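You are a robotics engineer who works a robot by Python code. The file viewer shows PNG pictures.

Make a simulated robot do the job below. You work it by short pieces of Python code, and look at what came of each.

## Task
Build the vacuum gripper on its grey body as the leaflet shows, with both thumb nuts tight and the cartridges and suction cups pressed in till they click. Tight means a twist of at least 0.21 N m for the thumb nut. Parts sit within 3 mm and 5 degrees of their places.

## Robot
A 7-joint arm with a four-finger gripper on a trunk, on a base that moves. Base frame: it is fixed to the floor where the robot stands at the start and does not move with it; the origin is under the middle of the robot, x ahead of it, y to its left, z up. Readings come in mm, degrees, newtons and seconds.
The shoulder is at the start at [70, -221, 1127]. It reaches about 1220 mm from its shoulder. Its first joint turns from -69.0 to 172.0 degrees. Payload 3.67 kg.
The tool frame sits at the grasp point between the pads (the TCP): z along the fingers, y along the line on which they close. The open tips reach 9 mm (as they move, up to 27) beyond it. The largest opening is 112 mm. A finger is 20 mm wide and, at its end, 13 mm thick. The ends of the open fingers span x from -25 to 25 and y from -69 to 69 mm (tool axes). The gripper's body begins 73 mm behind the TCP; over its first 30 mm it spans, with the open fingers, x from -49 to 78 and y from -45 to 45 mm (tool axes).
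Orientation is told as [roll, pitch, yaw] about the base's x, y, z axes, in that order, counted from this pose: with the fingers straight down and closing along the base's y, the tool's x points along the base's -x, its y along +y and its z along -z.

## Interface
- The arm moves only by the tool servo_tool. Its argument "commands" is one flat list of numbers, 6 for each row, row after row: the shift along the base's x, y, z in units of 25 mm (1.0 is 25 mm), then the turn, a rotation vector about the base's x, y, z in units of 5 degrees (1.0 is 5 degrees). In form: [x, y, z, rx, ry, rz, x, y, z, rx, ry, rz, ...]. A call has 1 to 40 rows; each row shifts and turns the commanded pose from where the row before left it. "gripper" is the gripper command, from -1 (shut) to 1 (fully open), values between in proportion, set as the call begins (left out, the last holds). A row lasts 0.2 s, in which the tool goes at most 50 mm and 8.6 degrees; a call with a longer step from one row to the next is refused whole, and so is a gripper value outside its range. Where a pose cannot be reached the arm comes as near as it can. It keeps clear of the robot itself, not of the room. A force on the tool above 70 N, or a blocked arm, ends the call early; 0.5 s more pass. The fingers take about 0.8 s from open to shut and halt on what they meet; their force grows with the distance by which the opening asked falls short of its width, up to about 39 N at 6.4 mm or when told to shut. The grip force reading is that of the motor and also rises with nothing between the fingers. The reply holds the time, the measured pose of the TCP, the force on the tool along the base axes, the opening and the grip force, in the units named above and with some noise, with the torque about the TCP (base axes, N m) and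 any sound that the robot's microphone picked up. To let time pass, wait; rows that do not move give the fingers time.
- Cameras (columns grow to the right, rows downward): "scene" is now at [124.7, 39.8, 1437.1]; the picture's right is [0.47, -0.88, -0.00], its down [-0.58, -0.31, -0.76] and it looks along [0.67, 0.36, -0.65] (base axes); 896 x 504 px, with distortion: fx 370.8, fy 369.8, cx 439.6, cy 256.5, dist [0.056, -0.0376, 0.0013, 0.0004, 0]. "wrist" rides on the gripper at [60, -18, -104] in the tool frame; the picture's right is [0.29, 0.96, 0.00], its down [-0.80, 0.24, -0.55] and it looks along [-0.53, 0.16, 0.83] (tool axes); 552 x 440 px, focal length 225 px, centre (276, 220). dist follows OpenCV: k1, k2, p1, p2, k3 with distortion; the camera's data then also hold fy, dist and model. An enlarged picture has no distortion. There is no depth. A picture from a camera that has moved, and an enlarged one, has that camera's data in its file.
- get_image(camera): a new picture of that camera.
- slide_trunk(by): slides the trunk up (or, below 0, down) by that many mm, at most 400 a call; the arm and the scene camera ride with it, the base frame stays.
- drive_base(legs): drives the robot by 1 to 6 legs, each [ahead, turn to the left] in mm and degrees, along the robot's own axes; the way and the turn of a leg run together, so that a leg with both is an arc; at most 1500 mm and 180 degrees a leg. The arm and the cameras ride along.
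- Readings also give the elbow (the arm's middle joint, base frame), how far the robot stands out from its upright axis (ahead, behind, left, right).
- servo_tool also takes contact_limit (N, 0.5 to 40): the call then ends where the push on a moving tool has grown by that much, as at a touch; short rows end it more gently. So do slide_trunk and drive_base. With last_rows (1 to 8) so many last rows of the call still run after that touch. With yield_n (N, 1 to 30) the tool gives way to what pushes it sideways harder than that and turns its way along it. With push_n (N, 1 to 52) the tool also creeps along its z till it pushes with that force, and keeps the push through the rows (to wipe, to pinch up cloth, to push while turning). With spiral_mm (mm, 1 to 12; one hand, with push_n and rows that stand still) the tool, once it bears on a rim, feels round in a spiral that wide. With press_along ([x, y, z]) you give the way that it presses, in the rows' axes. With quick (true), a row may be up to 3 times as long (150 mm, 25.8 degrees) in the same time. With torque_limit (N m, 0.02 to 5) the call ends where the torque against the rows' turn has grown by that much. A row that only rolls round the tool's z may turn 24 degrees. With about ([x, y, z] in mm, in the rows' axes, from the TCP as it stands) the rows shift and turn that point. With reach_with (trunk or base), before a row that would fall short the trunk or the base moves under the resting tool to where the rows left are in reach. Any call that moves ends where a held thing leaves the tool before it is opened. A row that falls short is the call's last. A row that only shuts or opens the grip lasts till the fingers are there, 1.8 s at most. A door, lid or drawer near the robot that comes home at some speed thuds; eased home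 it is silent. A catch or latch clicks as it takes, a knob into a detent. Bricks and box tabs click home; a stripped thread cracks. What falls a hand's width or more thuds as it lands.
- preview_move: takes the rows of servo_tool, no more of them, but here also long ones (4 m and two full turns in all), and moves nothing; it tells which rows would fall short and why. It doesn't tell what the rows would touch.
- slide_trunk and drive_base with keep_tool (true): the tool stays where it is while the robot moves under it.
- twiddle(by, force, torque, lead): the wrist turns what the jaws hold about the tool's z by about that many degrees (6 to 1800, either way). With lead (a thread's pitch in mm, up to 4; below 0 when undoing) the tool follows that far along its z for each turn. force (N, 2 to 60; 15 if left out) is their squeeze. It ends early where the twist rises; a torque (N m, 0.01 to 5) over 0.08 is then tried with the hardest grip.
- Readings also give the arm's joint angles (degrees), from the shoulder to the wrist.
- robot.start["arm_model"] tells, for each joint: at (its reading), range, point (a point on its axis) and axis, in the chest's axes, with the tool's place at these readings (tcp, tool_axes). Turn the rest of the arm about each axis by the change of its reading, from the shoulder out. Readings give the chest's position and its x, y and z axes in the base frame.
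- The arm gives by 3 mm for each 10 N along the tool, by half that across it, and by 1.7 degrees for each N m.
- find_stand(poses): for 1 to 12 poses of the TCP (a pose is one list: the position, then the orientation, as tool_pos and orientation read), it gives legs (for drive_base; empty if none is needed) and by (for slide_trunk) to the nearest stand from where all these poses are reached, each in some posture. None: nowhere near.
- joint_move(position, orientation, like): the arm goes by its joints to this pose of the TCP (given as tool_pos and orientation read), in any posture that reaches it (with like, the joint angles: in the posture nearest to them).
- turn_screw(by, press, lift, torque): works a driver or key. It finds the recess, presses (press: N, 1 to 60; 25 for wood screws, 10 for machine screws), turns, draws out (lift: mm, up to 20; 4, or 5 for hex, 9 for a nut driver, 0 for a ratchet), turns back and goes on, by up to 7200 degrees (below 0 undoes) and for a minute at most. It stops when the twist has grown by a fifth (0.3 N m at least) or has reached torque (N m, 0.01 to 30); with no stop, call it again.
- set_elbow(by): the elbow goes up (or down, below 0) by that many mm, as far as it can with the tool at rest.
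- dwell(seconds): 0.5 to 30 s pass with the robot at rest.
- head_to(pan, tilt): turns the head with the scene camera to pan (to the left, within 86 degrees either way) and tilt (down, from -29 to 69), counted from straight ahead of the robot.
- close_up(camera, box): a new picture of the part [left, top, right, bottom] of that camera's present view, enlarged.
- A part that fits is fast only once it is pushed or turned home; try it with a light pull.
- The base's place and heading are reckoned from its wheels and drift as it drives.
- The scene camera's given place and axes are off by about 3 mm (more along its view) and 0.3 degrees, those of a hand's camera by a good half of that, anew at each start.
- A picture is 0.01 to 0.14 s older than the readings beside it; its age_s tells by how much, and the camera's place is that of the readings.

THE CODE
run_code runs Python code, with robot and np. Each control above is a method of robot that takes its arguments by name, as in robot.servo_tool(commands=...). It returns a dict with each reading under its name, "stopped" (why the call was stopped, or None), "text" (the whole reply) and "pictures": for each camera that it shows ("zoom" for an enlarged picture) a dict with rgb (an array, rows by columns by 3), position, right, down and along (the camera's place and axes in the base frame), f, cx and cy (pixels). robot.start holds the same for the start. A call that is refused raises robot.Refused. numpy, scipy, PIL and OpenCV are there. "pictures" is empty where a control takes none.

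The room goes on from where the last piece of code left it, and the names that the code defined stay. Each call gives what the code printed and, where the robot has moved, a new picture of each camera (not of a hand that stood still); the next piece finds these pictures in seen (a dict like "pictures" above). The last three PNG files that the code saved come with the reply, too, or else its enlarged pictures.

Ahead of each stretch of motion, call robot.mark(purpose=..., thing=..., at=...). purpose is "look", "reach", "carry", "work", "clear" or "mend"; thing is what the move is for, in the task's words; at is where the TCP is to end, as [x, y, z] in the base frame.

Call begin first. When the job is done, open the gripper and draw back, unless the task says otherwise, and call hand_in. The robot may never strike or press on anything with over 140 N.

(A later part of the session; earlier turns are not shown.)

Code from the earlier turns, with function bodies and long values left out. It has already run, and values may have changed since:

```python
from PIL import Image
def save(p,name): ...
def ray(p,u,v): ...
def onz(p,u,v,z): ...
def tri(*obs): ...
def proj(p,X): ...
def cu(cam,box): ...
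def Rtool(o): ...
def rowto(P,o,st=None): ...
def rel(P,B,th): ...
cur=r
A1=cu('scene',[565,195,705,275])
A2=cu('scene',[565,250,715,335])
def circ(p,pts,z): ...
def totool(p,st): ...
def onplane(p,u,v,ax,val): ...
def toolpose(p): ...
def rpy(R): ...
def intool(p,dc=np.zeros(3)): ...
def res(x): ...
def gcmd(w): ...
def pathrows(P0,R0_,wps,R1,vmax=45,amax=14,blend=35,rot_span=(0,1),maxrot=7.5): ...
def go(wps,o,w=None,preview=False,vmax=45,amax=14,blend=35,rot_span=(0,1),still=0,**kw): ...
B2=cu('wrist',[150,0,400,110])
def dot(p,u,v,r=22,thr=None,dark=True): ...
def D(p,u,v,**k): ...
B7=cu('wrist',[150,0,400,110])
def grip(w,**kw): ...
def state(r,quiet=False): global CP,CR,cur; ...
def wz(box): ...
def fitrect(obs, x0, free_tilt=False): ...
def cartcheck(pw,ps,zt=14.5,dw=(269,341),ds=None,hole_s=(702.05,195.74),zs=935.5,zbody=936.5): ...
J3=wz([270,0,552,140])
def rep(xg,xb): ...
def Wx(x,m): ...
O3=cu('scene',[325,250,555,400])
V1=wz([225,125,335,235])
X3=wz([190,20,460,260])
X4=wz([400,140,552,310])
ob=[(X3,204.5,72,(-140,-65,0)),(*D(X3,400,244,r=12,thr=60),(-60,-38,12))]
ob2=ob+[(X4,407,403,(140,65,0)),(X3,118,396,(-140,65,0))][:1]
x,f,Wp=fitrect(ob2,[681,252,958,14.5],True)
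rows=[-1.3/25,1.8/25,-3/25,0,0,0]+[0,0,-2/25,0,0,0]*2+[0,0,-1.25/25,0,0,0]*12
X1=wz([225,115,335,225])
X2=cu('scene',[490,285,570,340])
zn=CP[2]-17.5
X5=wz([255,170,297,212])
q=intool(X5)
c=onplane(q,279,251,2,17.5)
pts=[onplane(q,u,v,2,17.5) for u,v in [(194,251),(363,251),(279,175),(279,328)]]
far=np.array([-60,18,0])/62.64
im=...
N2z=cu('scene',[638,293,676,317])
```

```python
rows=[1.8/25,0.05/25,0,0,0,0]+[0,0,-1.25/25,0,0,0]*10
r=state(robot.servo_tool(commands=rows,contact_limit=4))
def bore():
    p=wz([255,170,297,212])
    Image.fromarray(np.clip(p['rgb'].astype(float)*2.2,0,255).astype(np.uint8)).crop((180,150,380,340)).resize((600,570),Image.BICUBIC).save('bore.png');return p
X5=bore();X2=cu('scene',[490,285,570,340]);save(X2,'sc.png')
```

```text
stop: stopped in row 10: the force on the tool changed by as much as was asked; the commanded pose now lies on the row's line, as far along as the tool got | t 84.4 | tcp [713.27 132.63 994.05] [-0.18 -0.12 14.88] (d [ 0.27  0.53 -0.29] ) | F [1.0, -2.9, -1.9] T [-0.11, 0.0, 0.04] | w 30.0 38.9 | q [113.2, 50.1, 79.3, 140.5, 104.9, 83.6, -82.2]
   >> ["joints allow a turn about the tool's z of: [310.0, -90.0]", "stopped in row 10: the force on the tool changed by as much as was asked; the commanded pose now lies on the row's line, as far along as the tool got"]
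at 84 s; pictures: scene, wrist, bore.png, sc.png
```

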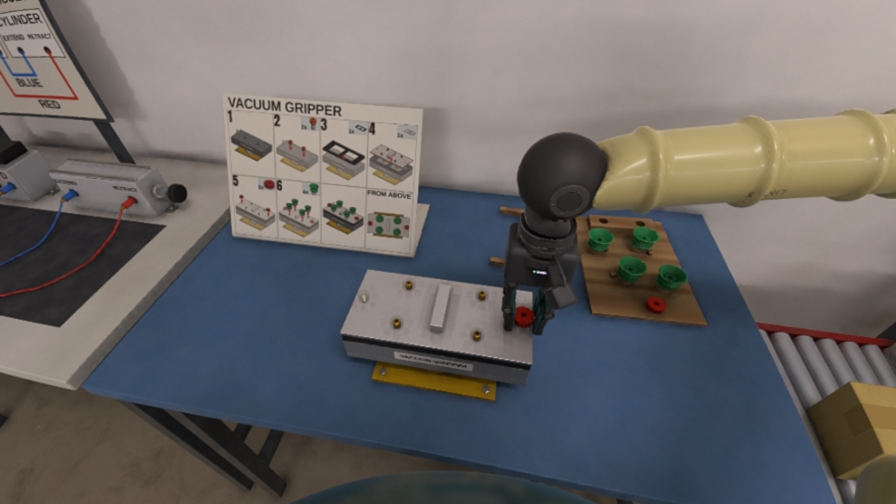

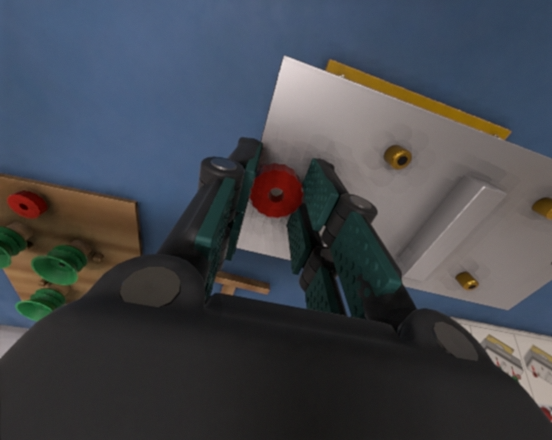

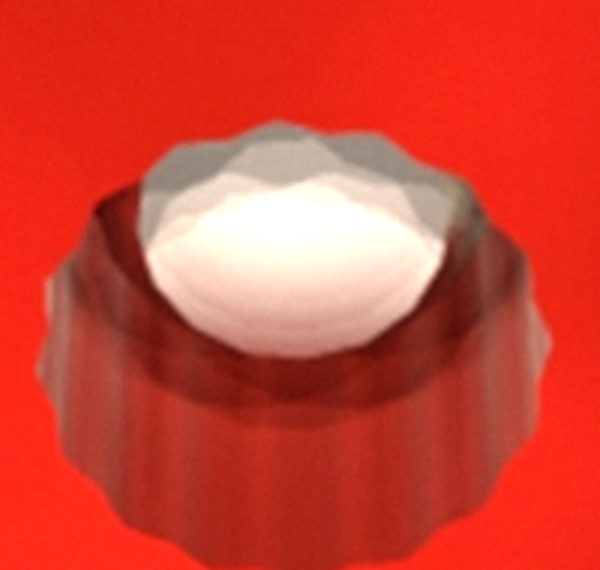

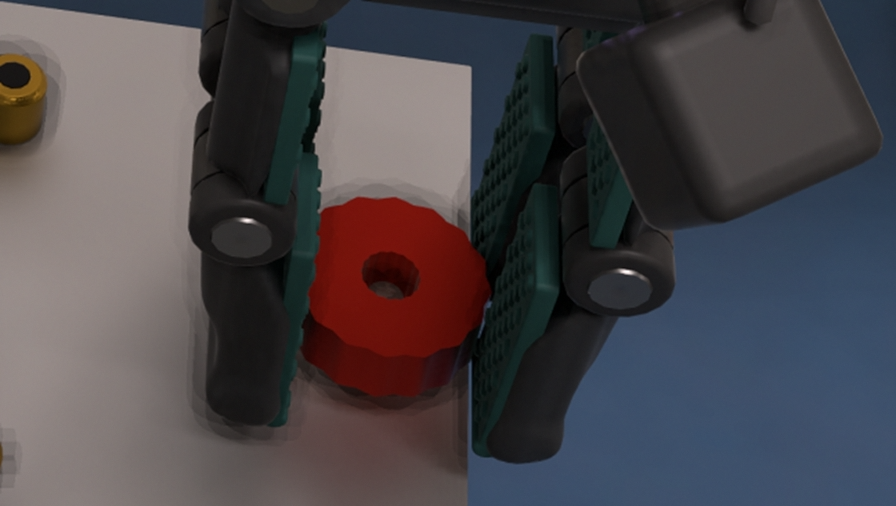

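```python
robot.mark(purpose="work",thing="screw first thumb nut tight",at=[713.2,132.3,989.5])
r=state(robot.twiddle(by=1800,force=15,torque=0.3,lead=1.25))
X5=wz([225,135,335,245]);X2=cu('scene',[490,285,570,340])
```

```text
stop: None | t 142.7 | tcp [711.83 132.66 986.53] [ 0.27  0.05 83.4 ] (d [ 1.14 -0.53 -0.46] ) | F [-0.9, 0.7, 0.5] T [-0.03, -0.01, 0.03] | w 45.0 0.0 | q [163.3, 9.8, 20.8, 140.6, 150.1, 30.4, 165.2]
   >> ['mean force: [-0.12, -0.17, -0.64]', 'fingers rolled: 1190.0', 'strokes: 7']
at 143 s; pictures: scene, wrist, 229_zoom.png, 230_zoom.png
```

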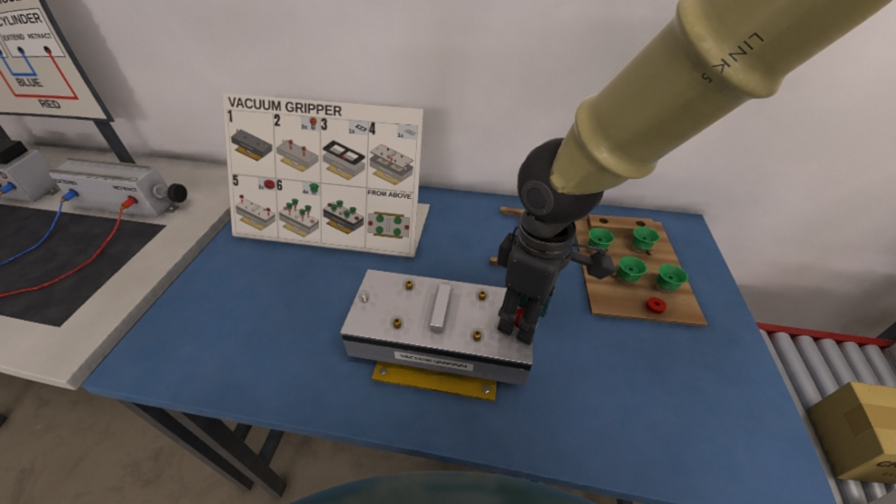

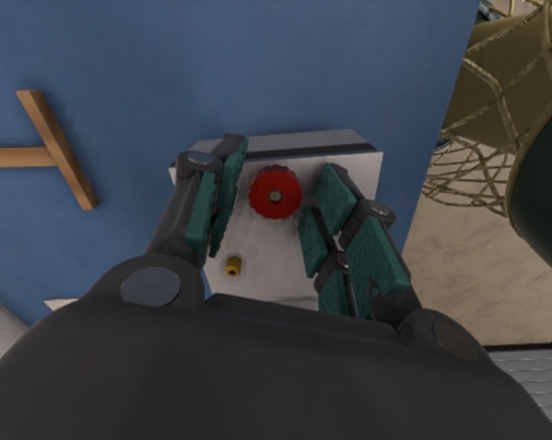

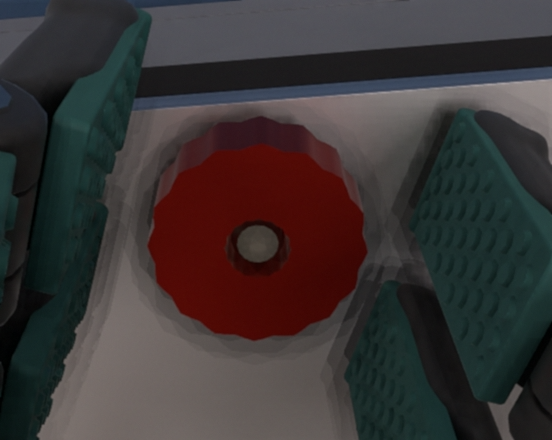

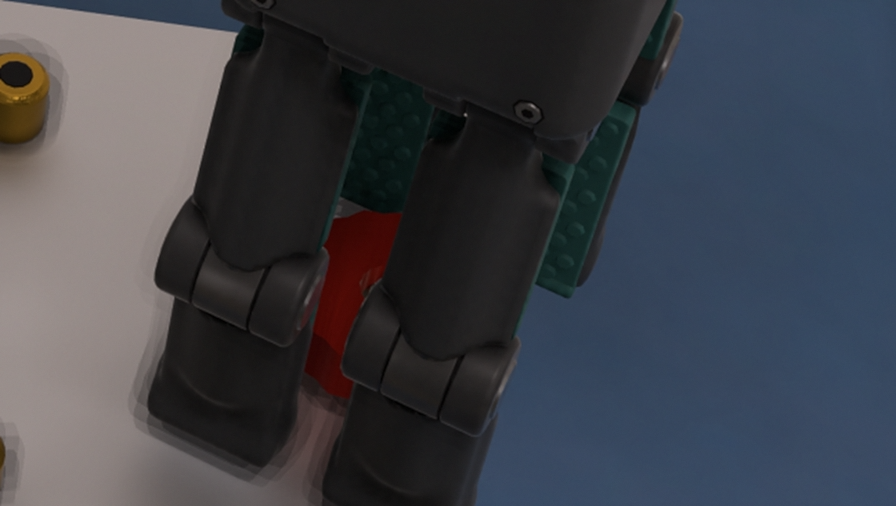

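```python
print(cur['text'])
q=intool(X5)
def circt(q,pts,z):
    Q=np.array([onplane(q,u,v,2,z)[:2] for u,v in pts]);A=np.c_[2*Q,np.ones(len(Q))];s=np.linalg.lstsq(A,(Q**2).sum(1),rcond=None)[0];return s[:2],2*np.sqrt(s[2]+s[0]**2+s[1]**2)
for z in (11,12,13,14,15): print(z,circt(q,[(148,246),(368,246),(257,340),(258,143)],z),onplane(q,258,244,2,z))
print('when picked',[(z,circt(intool(V1),[(152,261),(372,264),(279,369),(245,169)],z)) for z in (14,15,16,17)])
```

```text
clock: 142.7
tool_pos: [712.4, 132.4, 986.3]
orientation: [0.3, 0.0, 83.4]
force: [-0.9, 0.7, 0.5]
mean force: [-0.12, -0.17, -0.64]
wrist_torque: [-0.03, -0.01, 0.03]
grip_width: 45.0
gripper_force: 0.0
joint angles: [163.3, 9.8, 20.8, 140.6, 150.1, 30.4, 165.2]
elbow: [600.8, -110.0, 1607.2]
trunk travel left (down, up): [-573.0, 267.0]
robot x, y, heading: [245.4, 56.1, 24.6]
stands out: [526.0, 280.0, 300.0, 378.0]
chest position: [248.5, 54.4, 1124.7]
chest axes: [[0.91, 0.4146, -0.0001], [-0.4146, 0.91, 0.0003], [0.0002, -0.0002, 1.0]]
head pan, tilt: [0.0, 44.9]
fingers rolled: 1190.0
strokes: 7
11 (array([ 1.73, -0.82]), np.float64(31.70243470879166)) [ 2.38 -1.01 11.  ]
12 (array([ 1.22, -0.67]), np.float64(31.978108054085517)) [ 1.88 -0.87 12.  ]
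13 (array([ 0.71, -0.52]), np.float64(32.25378139937935)) [ 1.38 -0.72 13.  ]
14 (array([ 0.21, -0.37]), np.float64(32.52945474467319)) [ 0.87 -0.57 14.  ]
15 (array([-0.3 , -0.22]), np.float64(32.805128089967035)) [ 0.37 -0.42 15.  ]
when picked [(14, (array([ 2.27, -0.4 ]), np.float64(32.58200369511887))), (15, (array([ 1.78, -0.25]), np.float64(32.858122370501235))), (16, (array([ 1.29, -0.1 ]), np.float64(33.13424104588358))), (17, (array([0.8 , 0.05]), np.float64(33.41035972126595)))]
at 143 s; pictures: none, as the robot has not moved
```

```python
r=state(robot.twiddle(by=720,force=15,torque=0.3,lead=1.0));print(r['text'])
X5=wz([225,135,335,245]);X2=cu('scene',[490,285,570,340])
```

```text
stop: the twist at the wrist rose to the torque asked for | t 172.6 | tcp [713.18 131.9  985.37] [   0.      0.03 -122.81] (d [1.04 0.8  1.06] ) | F [0.0, 0.0, -0.1] T [-0.02, 0.01, 0.01] | w 43.4 0.1 | q [144.6, 37.2, 43.6, 140.7, 114.8, 56.4, 45.7]
   >> ['mean force: [-0.25, 0.34, -0.01]', 'fingers rolled: 259.0', 'strokes: 4', 'stopped: the twist at the wrist rose to the torque asked for']
clock: 172.6
tool_pos: [713.7, 132.3, 985.9]
orientation: [0.0, 0.0, -122.8]
force: [0.0, 0.0, -0.1]
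mean force: [-0.25, 0.34, -0.01]
wrist_torque: [-0.02, 0.01, 0.01]
grip_width: 43.4
gripper_force: 0.1
joint angles: [144.6, 37.2, 43.6, 140.7, 114.8, 56.4, 45.7]
elbow: [772.7, -274.4, 1458.2]
trunk travel left (down, up): [-573.0, 267.0]
robot x, y, heading: [245.4, 56.1, 24.6]
stands out: [520.0, 280.0, 300.0, 611.0]
chest position: [248.5, 54.3, 1124.7]
chest axes: [[0.91, 0.4146, -0.0001], [-0.4146, 0.91, 0.0004], [0.0003, -0.0003, 1.0]]
head pan, tilt: [0.0, 44.9]
fingers rolled: 259.0
strokes: 4
stopped: the twist at the wrist rose to the torque asked for
at 173 s; pictures: scene, wrist, 234_zoom.png, 235_zoom.png
```

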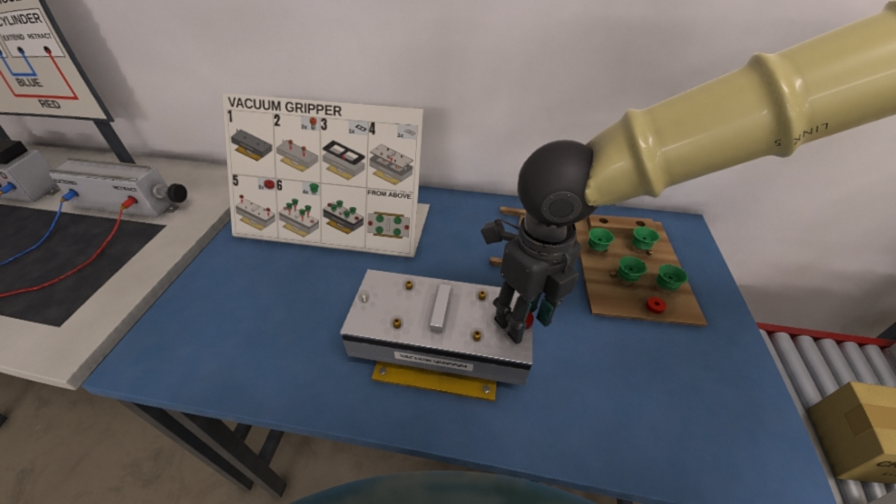

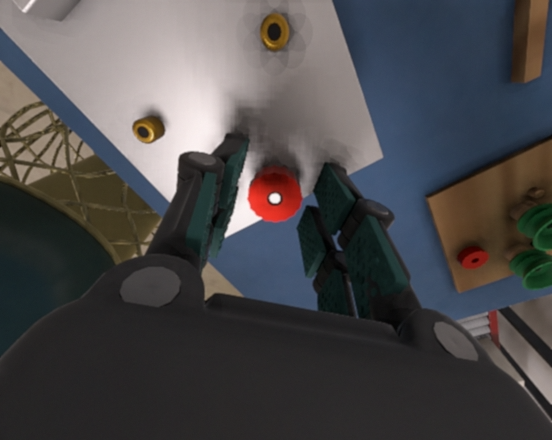

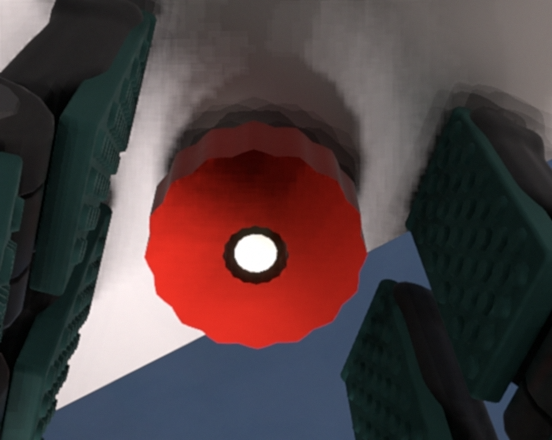

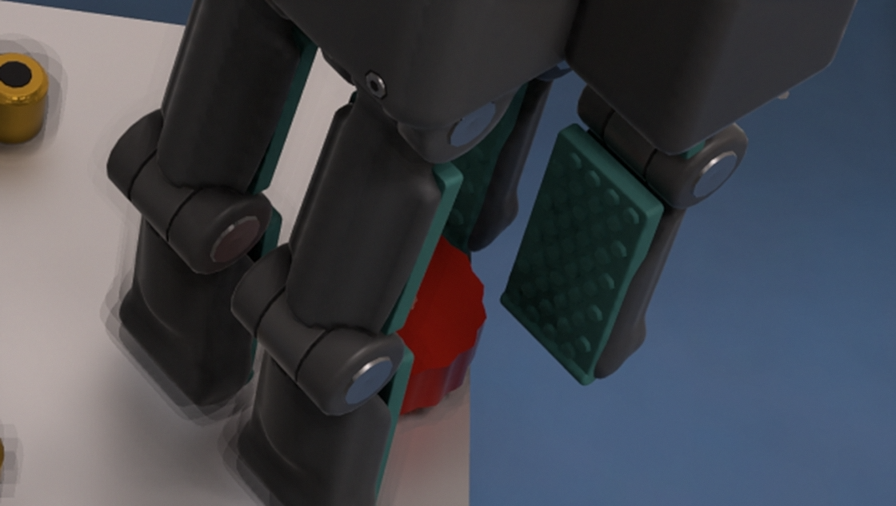

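```python
def greenrim(p,seed,z):
    im=p['rgb'].astype(int);m=((im[...,1]>im[...,0]*1.35)&(im[...,1]>im[...,2]*1.25)&(im[...,1]>40)).astype(np.uint8)
    return m
save(J3,'j3.png')
for z in (903,905,907,909,911):
    print(z,'cup2 B2',circ(B2,[(25,20),(60,125),(130,161),(180,135),(200,60)],z),'cup1 B2',circ(B2,[(350,100),(375,160),(420,183),(490,150),(521,60)],z),'cup1 B7',circ(B7,[(373,90),(400,170),(460,201),(520,175)],z))
for z in (905,907):
  print(z,'scene cups',circ(A1,[(167,245),(225,214),(321,275),(265,315),(195,290)],z),circ(A2,[(331,78),(380,43),(491,115),(435,152),(360,125)],z),circ(A2,[(557,118),(610,89),(725,165),(675,205),(590,175)],z))
cups={1:np.array([1034.6,42.0]),2:np.array([1077.4,-40.7]),3:np.array([971.0,-23.3]),4:np.array([978.7,-91.8])}
def clear(c,yaw,h,others,outer=18):
    a=np.array([np.cos(np.radians(yaw)),np.sin(np.radians(yaw))]);l=np.array([-a[1],a[0]]);res=[]
    for q,rad in others:
        x,y=abs((q-c)@a),abs((q-c)@l)
        dx=max(x-26,0);dy=max(h-y,0,y-h-outer);res.append(round(float(np.hypot(dx,dy)-rad),1))
    return res
for yaw in range(-15,20,5): print(yaw,clear(np.array([920.6,-78.8]),yaw,21,[(cups[3],25),(cups[4],25)]))
```

```text
903 cup2 B2 (array([1077.36,  -41.2 ]), np.float64(50.193762783299945)) cup1 B2 (array([1033.75,   43.32]), np.float64(50.052697990578864)) cup1 B7 (array([1034.24,   43.57]), np.float64(48.86141379601829))
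905 cup2 B2 (array([1077.31,  -40.63]), np.float64(49.664571821004344)) cup1 B2 (array([1034.15,   43.  ]), np.float64(49.5249942689834)) cup1 B7 (array([1034.73,   43.14]), np.float64(48.210795769485564))
907 cup2 B2 (array([1077.25,  -40.07]), np.float64(49.13538085845298)) cup1 B2 (array([1034.56,   42.67]), np.float64(48.99729054737633)) cup1 B7 (array([1035.22,   42.7 ]), np.float64(47.56017774284704))
909 cup2 B2 (array([1077.2 ,  -39.51]), np.float64(48.60618989612549)) cup1 B2 (array([1034.96,   42.34]), np.float64(48.46958682585366)) cup1 B7 (array([1035.71,   42.27]), np.float64(46.90955971629105))
911 cup2 B2 (array([1077.15,  -38.94]), np.float64(48.07699893367401)) cup1 B2 (array([1035.37,   42.01]), np.float64(47.941883104363214)) cup1 B7 (array([1036.2 ,   41.83]), np.float64(46.258941689794845))
905 scene cups (array([1042.63,   42.59]), np.float64(49.77286510015689)) (array([978.49, -23.6 ]), np.float64(49.36558879304778)) (array([985.89, -92.58]), np.float64(49.969676465789334))
907 scene cups (array([1040.06,   42.85]), np.float64(49.58365063481629)) (array([976.17, -23.1 ]), np.float64(49.17792261250645)) (array([983.54, -91.81]), np.float64(49.7797138105201))
-15 [3.9, 13.3]
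-10 [3.1, 13.1]
-5 [3.3, 10.5]
0 [4.5, 8.1]
5 [6.4, 5.9]
10 [9.0, 4.0]
15 [12.1, 1.8]
at 173 s; pictures: j3.png
```

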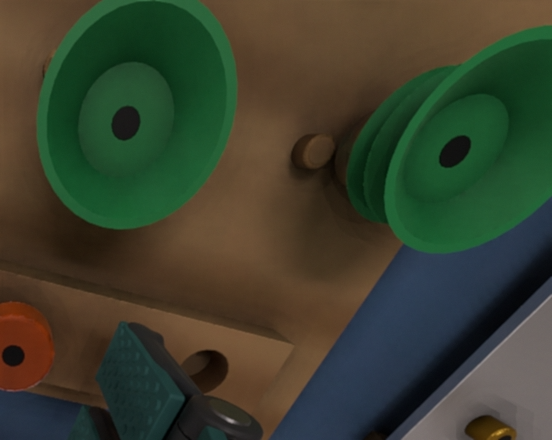

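```python
wp=[[CP[0],CP[1],1045],[922.3,-78.3,1020],[922.3,-78.3,938]]
go(wp,[0,0,5],blend=[30,60],rot_span=(0.07,0.9),preview=True)
robot.mark(purpose="reach",thing="second thumb nut",at=[922.3,-78.3,890])
go(wp,[0,0,5],blend=[30,60],rot_span=(0.07,0.9))
U1=wz([190,100,380,290]);U3=cu('scene',[600,235,720,325]);U4=cu('scene',[490,295,560,345])
```

```text
24 every row is in reach
stop: None | t 177.8 | tcp [921.99 -78.68 937.61] [-0.02 -0.16  4.82] (d [-0.39  0.96 -0.41] ) | F [0.5, 0.7, 0.0] T [-0.01, 0.0, 0.0] | w 43.4 0.1 | q [136.2, 74.6, 42.5, 126.0, 97.5, 81.7, -114.3]
   >> ["joints allow a turn about the tool's z of: [290.0, -50.0]"]
at 178 s; pictures: scene, wrist, 240_zoom.png, 241_zoom.png, 242_zoom.png
```

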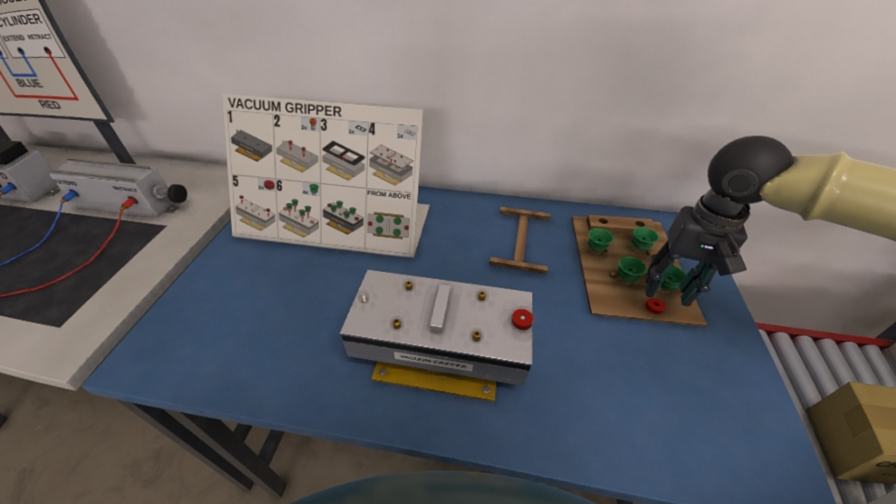

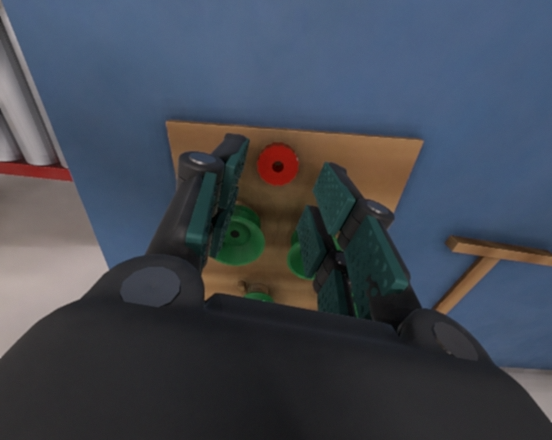

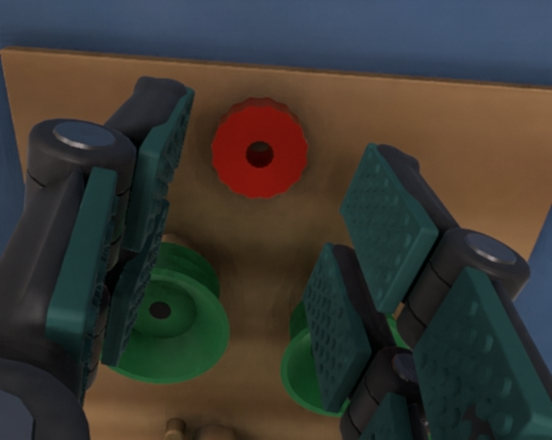

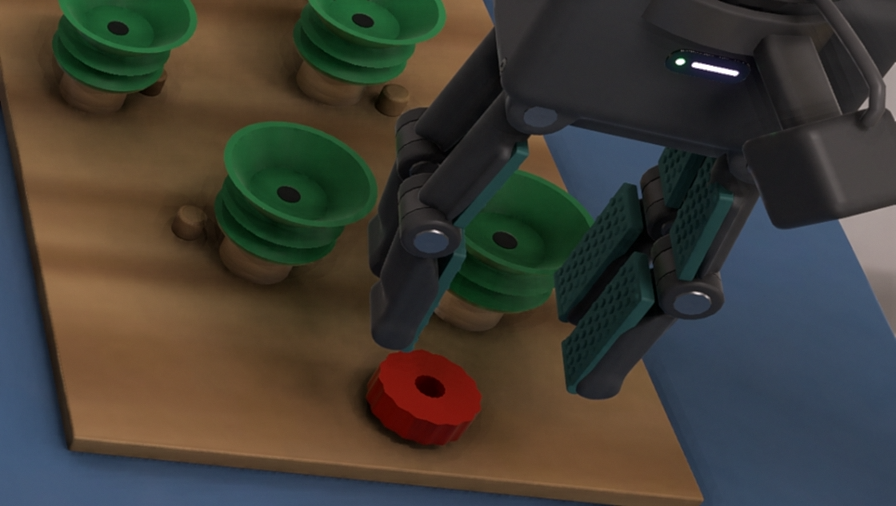

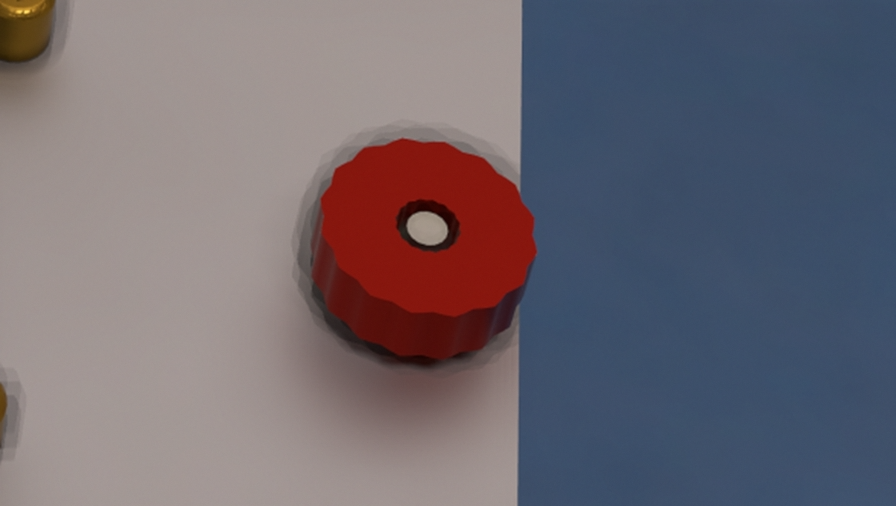

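```python
n2=onz(U1,259.5,154,874.5);c4=onz(*D(U1,160,310,r=16),895.8);print(n2,c4,circ(U1,[(108,368),(160,383),(215,363),(230,330),(200,283)],905.5),circ(U1,[(281,372),(295,400),(335,416),(290,343)],905.5))
tgt=n2-Rtool([0,0,5])@np.array([1.8,-0.25,0]);tgt[2]=890.5;print(tgt)
go([tgt+[0,0,30],tgt],[0,0,5],vmax=14,amax=10,blend=8)
grip(0)
V1=wz([225,125,335,235]);V2=cu('scene',[620,265,710,325])
```

```text
[920.83 -77.67 874.5 ] [979.22 -92.32 895.8 ] (array([980.14, -92.52]), np.float64(50.72206028460084)) (array([971.62, -22.3 ]), np.float64(50.417468084459145))
[922.6  -77.27 890.5 ]
stop: None | t 179.3 | tcp [921.64 -77.42 890.09] [ 0.06 -0.08  4.83] (d [-0.08  0.05  1.02] ) | F [-0.4, 0.0, -1.0] T [0.0, 0.02, -0.01] | w 43.4 0.0 | q [132.6, 73.9, 40.2, 126.0, 93.9, 76.9, -113.5]
   >> ["joints allow a turn about the tool's z of: [280.0, -50.0]"]
stop: None | t 180.2 | tcp [921.82 -76.61 890.41] [-0.02  0.22  4.81] (d [ 0.17 -0.57  0.77] ) | F [-0.2, -0.3, -0.4] T [-0.03, -0.02, 0.01] | w 30.1 39.0 | q [132.5, 73.7, 40.3, 125.8, 94.3, 77.0, -113.7]
   >> ['mean force: [-0.22, -0.12, 0.17]', "joints allow a turn about the tool's z of: [280.0, -50.0]"]
at 180 s; pictures: scene, wrist, 248_zoom.png, 249_zoom.png
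```

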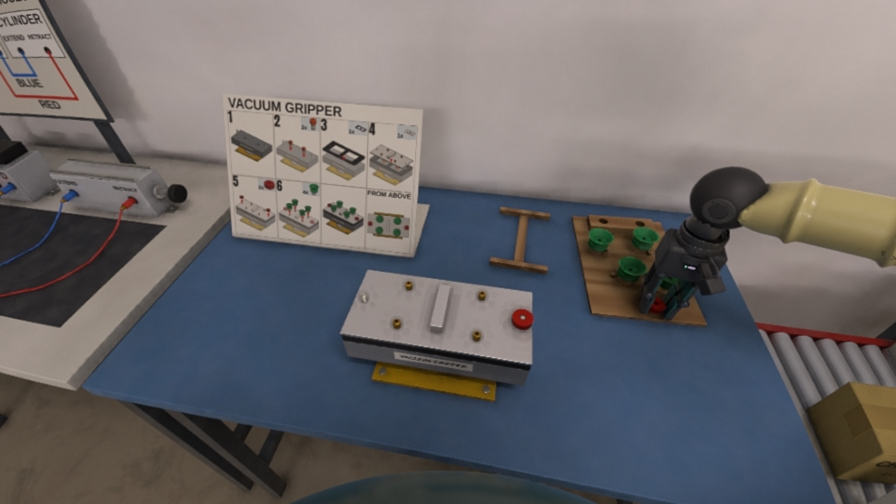

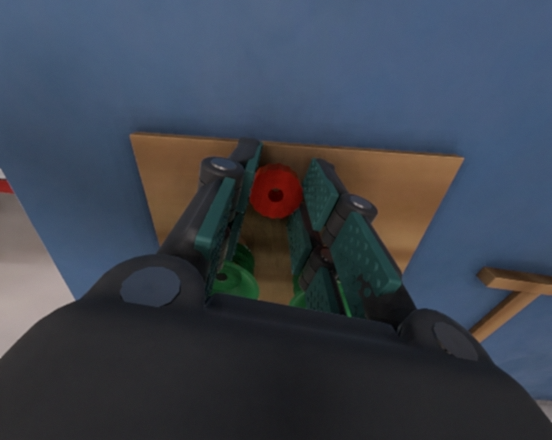

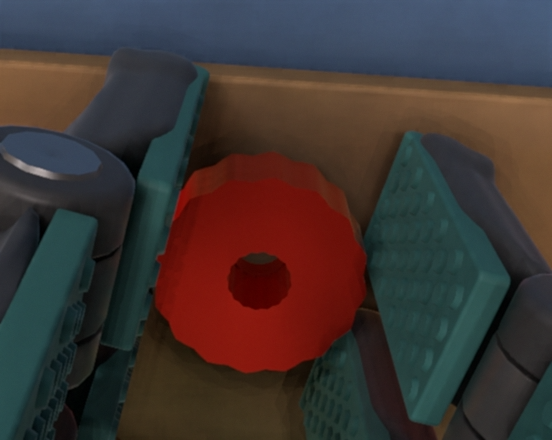

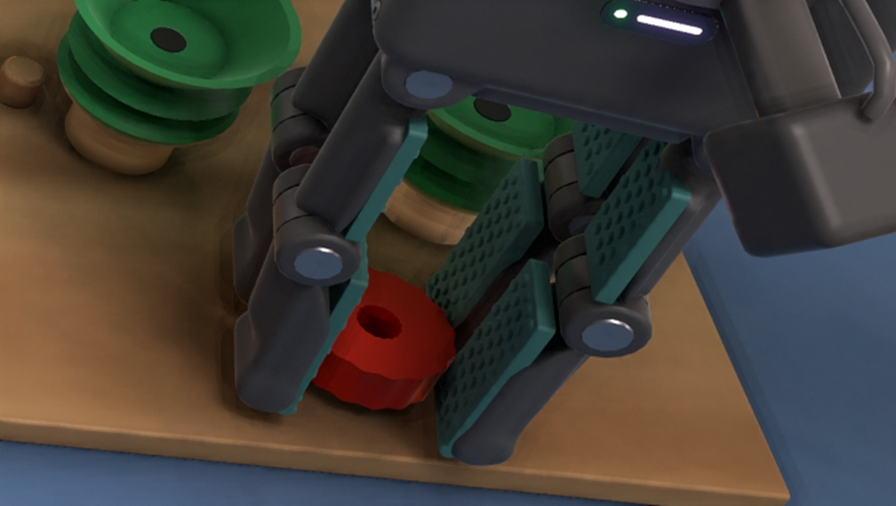

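```python
nt=onplane(intool(V1),260,281,2,15.8);print(nt)
sL=np.array([649.6,373.3,972]);o=[0,0,14.5]
tgt=sL-Rtool(o)@nt;tgt[2]=1009;print(tgt)
robot.mark(purpose="carry",thing="second thumb nut to the left stud",at=[float(tgt[0]),float(tgt[1]),995])
go([[CP[0],CP[1],1040],[tgt[0],tgt[1],1040],tgt],o,blend=[65,25],vmax=44,amax=12,rot_span=(0.2,0.9))
X1=wz([225,125,335,235]);X2=cu('scene',[325,260,405,315]);X3=wz([100,60,400,260])
```

```text
[ 0.54 -0.16 15.8 ]
[ 650.08  373.59 1009.  ]
stop: None | t 184.6 | tcp [ 647.84  374.5  1010.53] [ 0.01  0.07 14.84] (d [ 0.12 -1.4   0.74] ) | F [-0.5, 0.2, -0.3] T [-0.02, -0.01, 0.0] | w 30.1 39.1 | q [129.3, 13.5, 66.5, 120.5, 119.9, 62.4, -78.8]
   >> ["joints allow a turn about the tool's z of: [280.0, -100.0]"]
at 185 s; pictures: scene, wrist, 253_zoom.png, 254_zoom.png, 255_zoom.png
```

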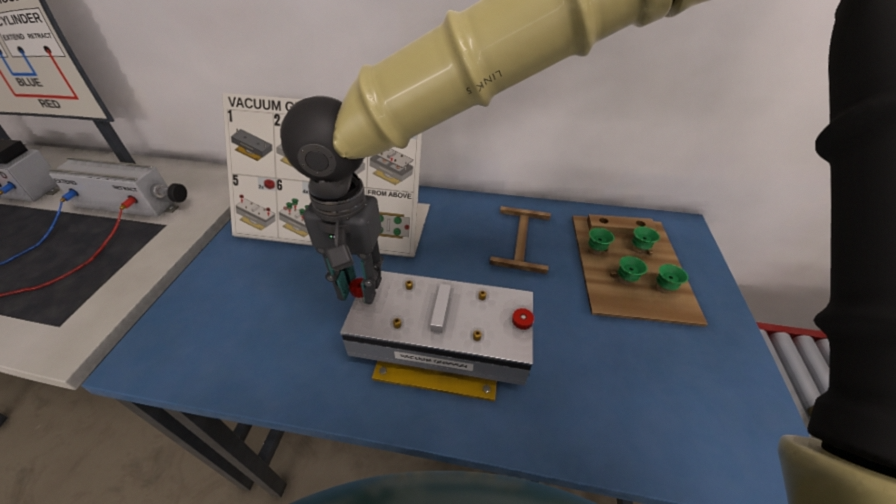

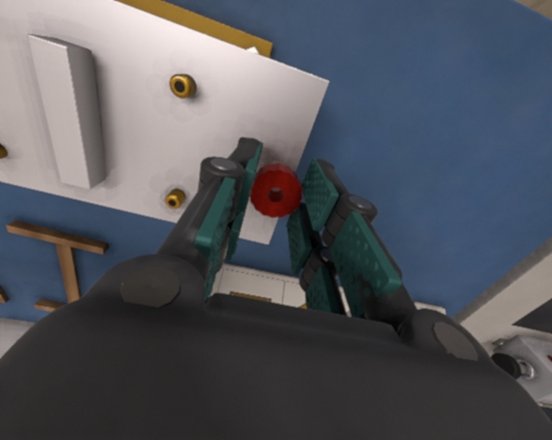

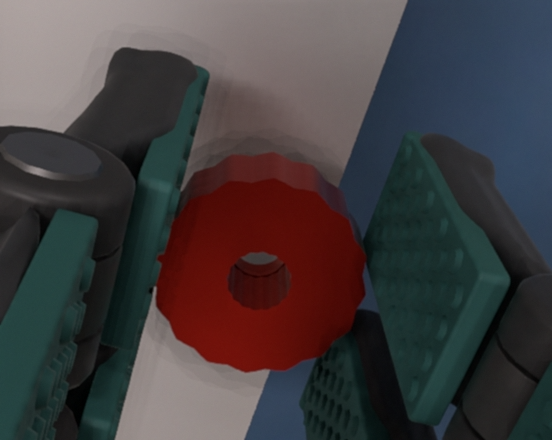

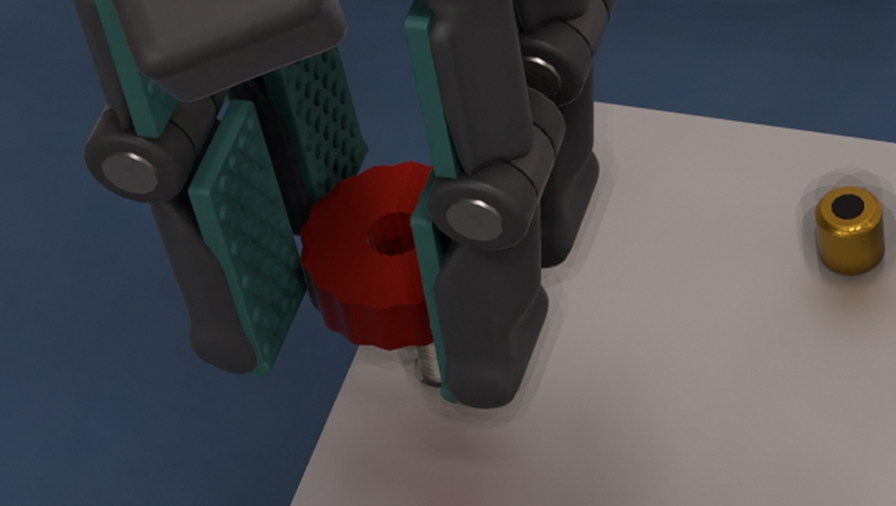

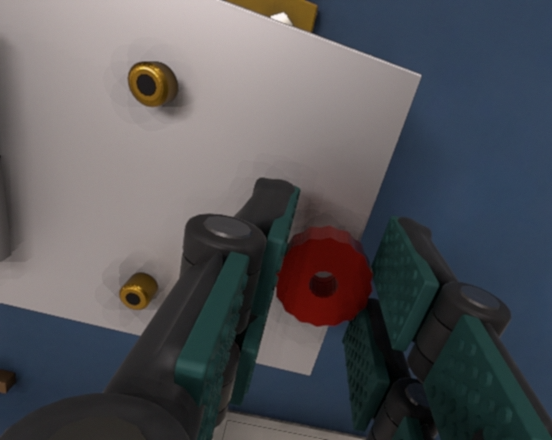

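```python
nutW=CP+CR@onplane(intool(X1),260,281,2,15.8);print('nut',nutW)
ob=[(X3,421,74,(140,-65,0)),(X3,310.5,375,(140,65,0)),(*D(X3,146,85,r=15,thr=60),(60,-38,12)),(*D(X3,133,298,r=11,thr=60),(60,38,12))]
for ft in (False,True):
    x,f,Wp=fitrect(ob,[681,252,958,14.5],ft);print(x,f,Wp((125,0,14)),Wp((125,0,14))-nutW)
nipO=onz(*D(O3,343,112,r=10,thr=60),969.4);nipX=onz(*D(X2,848,207,r=24,thr=55),969.4);print(nipO,nipX)
st=onz(O3,190,150,971.8)+nipX-nipO;ns=onz(X2,394,234,nutW[2]-0.9);print(st,ns,st-ns)
```

```text
nut [647.34 374.2  994.73]
[680.44 251.74 959.36  14.55] [ 1.1 -0.5 -1.7 -0.2 -1.   0.9  1.3 -0.5] [649.04 372.73 973.36] [  1.7   -1.47 -21.37]
[680.41 251.76 959.87  14.55  -0.33  -0.4 ] [ 0.2 -0.7 -1.7  0.3  0.2  0.2  0.9  0.4] [648.91 372.8  973.14] [  1.56  -1.4  -21.59]
[710.33 320.31 969.4 ] [710.43 320.39 969.4 ]
[658.39 373.39 971.8 ] [655.22 375.43 993.83] [  3.17  -2.04 -22.03]
at 185 s; pictures: none, as the robot has not moved
```

```python
rows=[2.5/25,-1.7/25,-2.5/25,0,0,0]+[0,0,-2/25,0,0,0]*2+[0,0,-1.5/25,0,0,0]*10
r=state(robot.servo_tool(commands=rows,contact_limit=4))
X5=bore();X2=cu('scene',[325,260,405,315]);save(X2,'sc.png')
```

```text
stop: stopped in row 8: the force on the tool changed by as much as was asked; the commanded pose now lies on the row's line, as far along as the tool got | t 186.6 | tcp [652.13 372.5  999.68] [-0.02  0.16 14.86] (d [0.14 0.81 0.24] ) | F [-2.5, -0.8, 0.2] T [-0.01, 0.08, 0.0] | w 30.1 39.1 | q [128.6, 13.5, 65.7, 120.8, 118.9, 61.8, -78.7]
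   >> ["joints allow a turn about the tool's z of: [290.0, -100.0]", "stopped in row 8: the force on the tool changed by as much as was asked; the commanded pose now lies on the row's line, as far along as the tool got"]
at 187 s; pictures: scene, wrist, bore.png, sc.png
```

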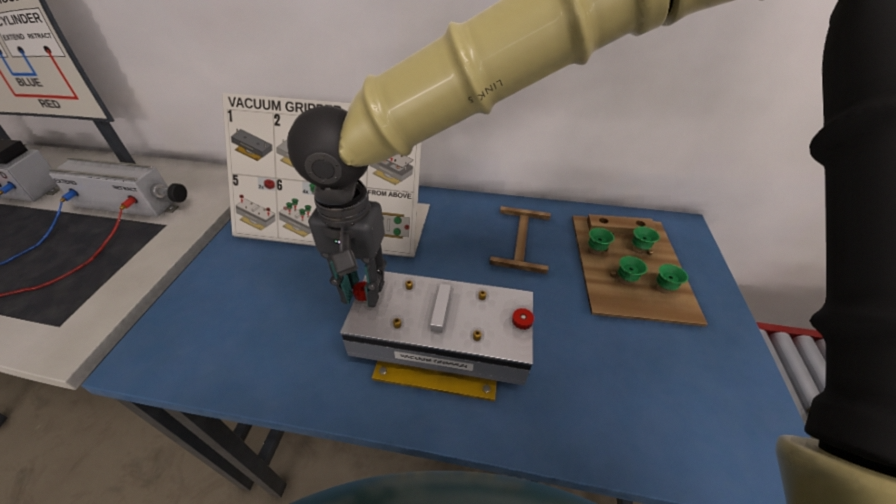

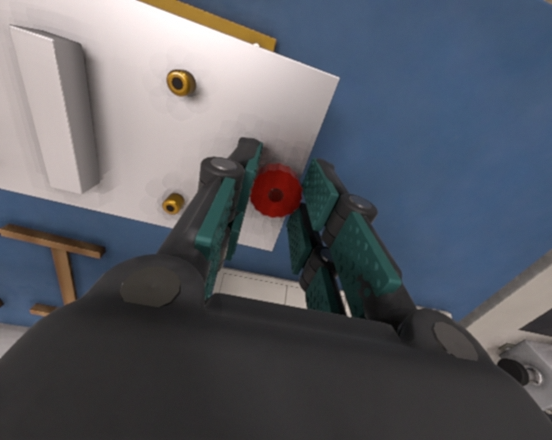

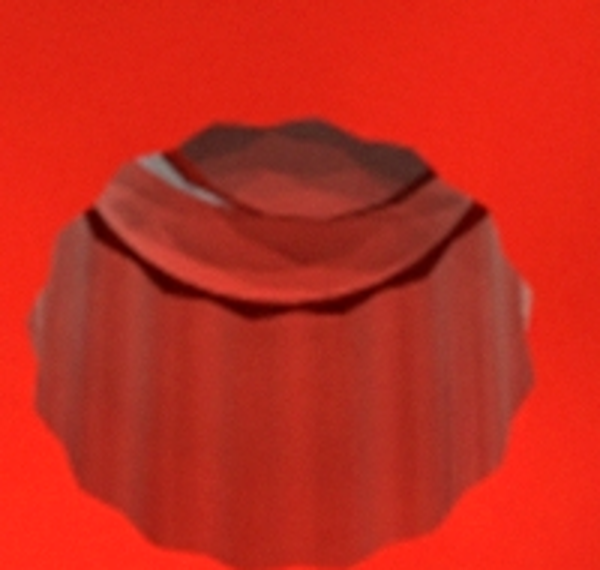

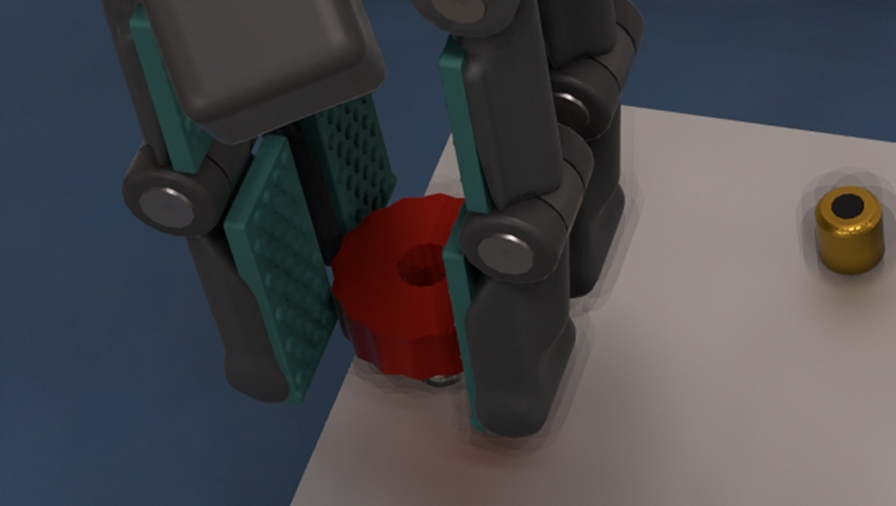

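```python
rows=[-1.2/25,0.1/25,-1/25,0,0,0]+[0,0,-1.25/25,0,0,0]*8
r=state(robot.servo_tool(commands=rows,contact_limit=4))
X5=bore()
```

```text
stop: stopped in row 7: the force on the tool changed by as much as was asked; the commanded pose now lies on the row's line, as far along as the tool got | t 188.4 | tcp [650.4  372.07 994.11] [-0.05  0.12 14.83] (d [ 0.21 -1.54 -1.43] ) | F [0.3, 0.4, 2.0] T [-0.01, 0.03, 0.0] | w 30.1 38.7 | q [128.4, 13.2, 65.4, 120.9, 118.4, 61.4, -78.3]
   >> ["joints allow a turn about the tool's z of: [290.0, -100.0]", "stopped in row 7: the force on the tool changed by as much as was asked; the commanded pose now lies on the row's line, as far along as the tool got"]
at 188 s; pictures: scene, wrist, bore.png
```

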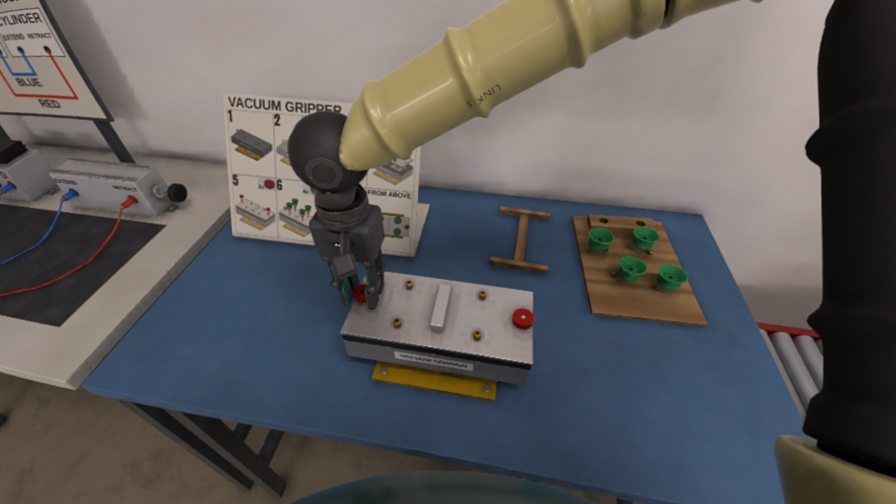

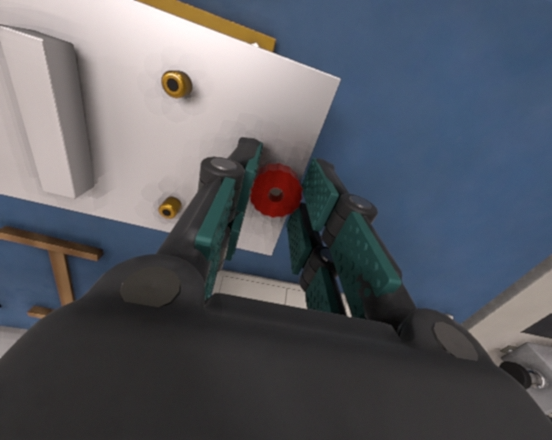

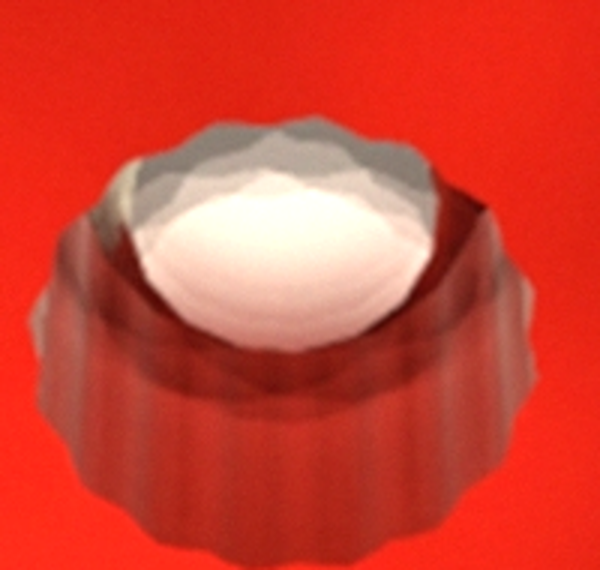

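```python
robot.mark(purpose="work",thing="screw second thumb nut tight",at=[650.4,372.1,988])
r=state(robot.twiddle(by=1800,force=15,torque=0.3,lead=1.25));print(r['elbow'])
X5=wz([225,135,335,245]);X2=cu('scene',[325,265,405,320])
```

```text
stop: None | t 246.9 | tcp [650.78 372.61 990.83] [ -0.21  -0.06 103.4 ] (d [-0.16 -0.42  0.55] ) | F [-0.1, 0.1, -0.3] T [-0.01, 0.02, 0.0] | w 45.2 0.0 | q [150.9, -2.9, 44.8, 121.1, 150.3, 39.3, 166.7]
   >> ['mean force: [-0.13, 0.1, -0.34]', 'fingers rolled: 1170.0', 'strokes: 7']
[632.8, 43.9, 1562.7]
at 247 s; pictures: scene, wrist, 268_zoom.png, 269_zoom.png
```

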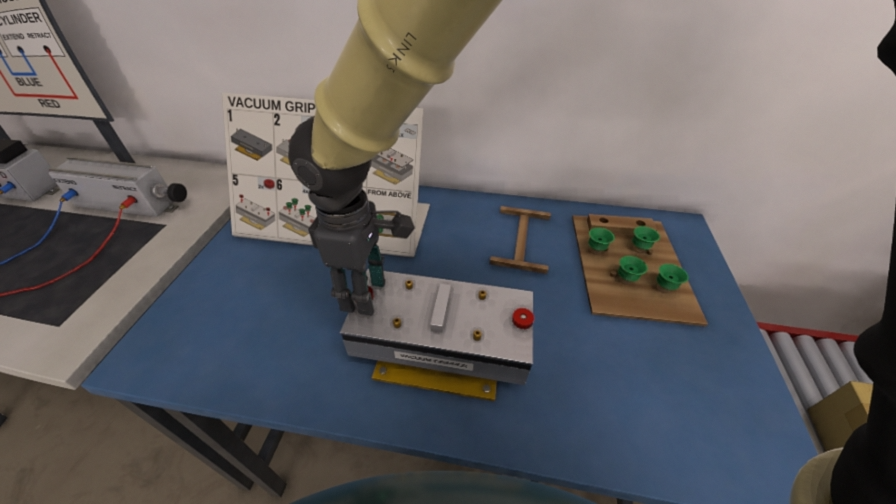

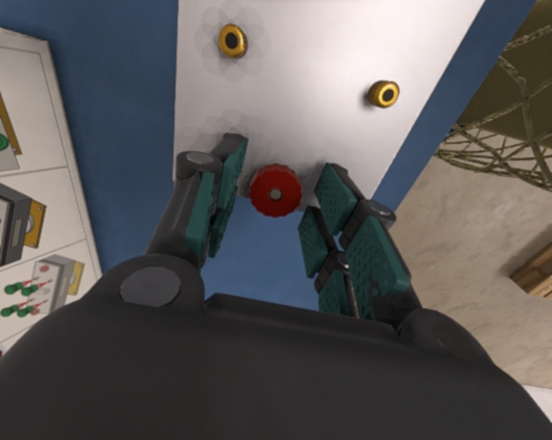

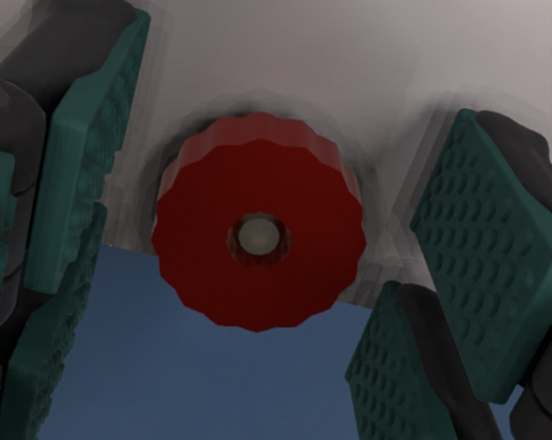

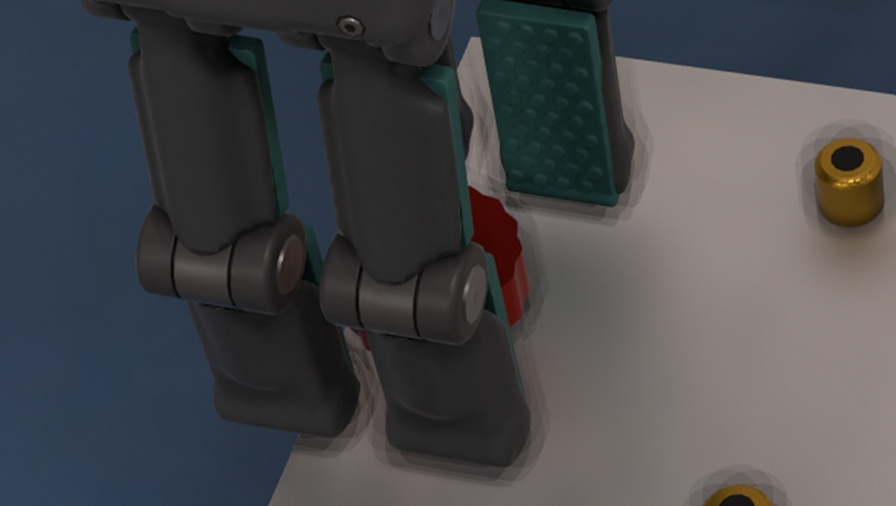

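```python
r=state(robot.twiddle(by=720,force=15,torque=0.3,lead=1.25));print(r['elbow'])
X5=wz([225,135,335,245]);X2=cu('scene',[325,265,405,320])
```

```text
stop: the twist at the wrist rose to the torque asked for | t 277.1 | tcp [650.72 371.76 988.54] [   0.27   -0.29 -141.13] (d [ 0.97 -0.51  0.92] ) | F [0.2, -0.2, -0.2] T [-0.01, 0.0, 0.01] | w 44.3 0.0 | q [130.1, 12.0, 63.2, 120.9, 120.1, 59.2, 76.4]
   >> ['mean force: [-0.14, -0.12, 0.1]', 'fingers rolled: 300.0', 'strokes: 4', 'stopped: the twist at the wrist rose to the torque asked for']
[801.3, -20.2, 1441.4]
at 277 s; pictures: scene, wrist, 273_zoom.png, 274_zoom.png
```

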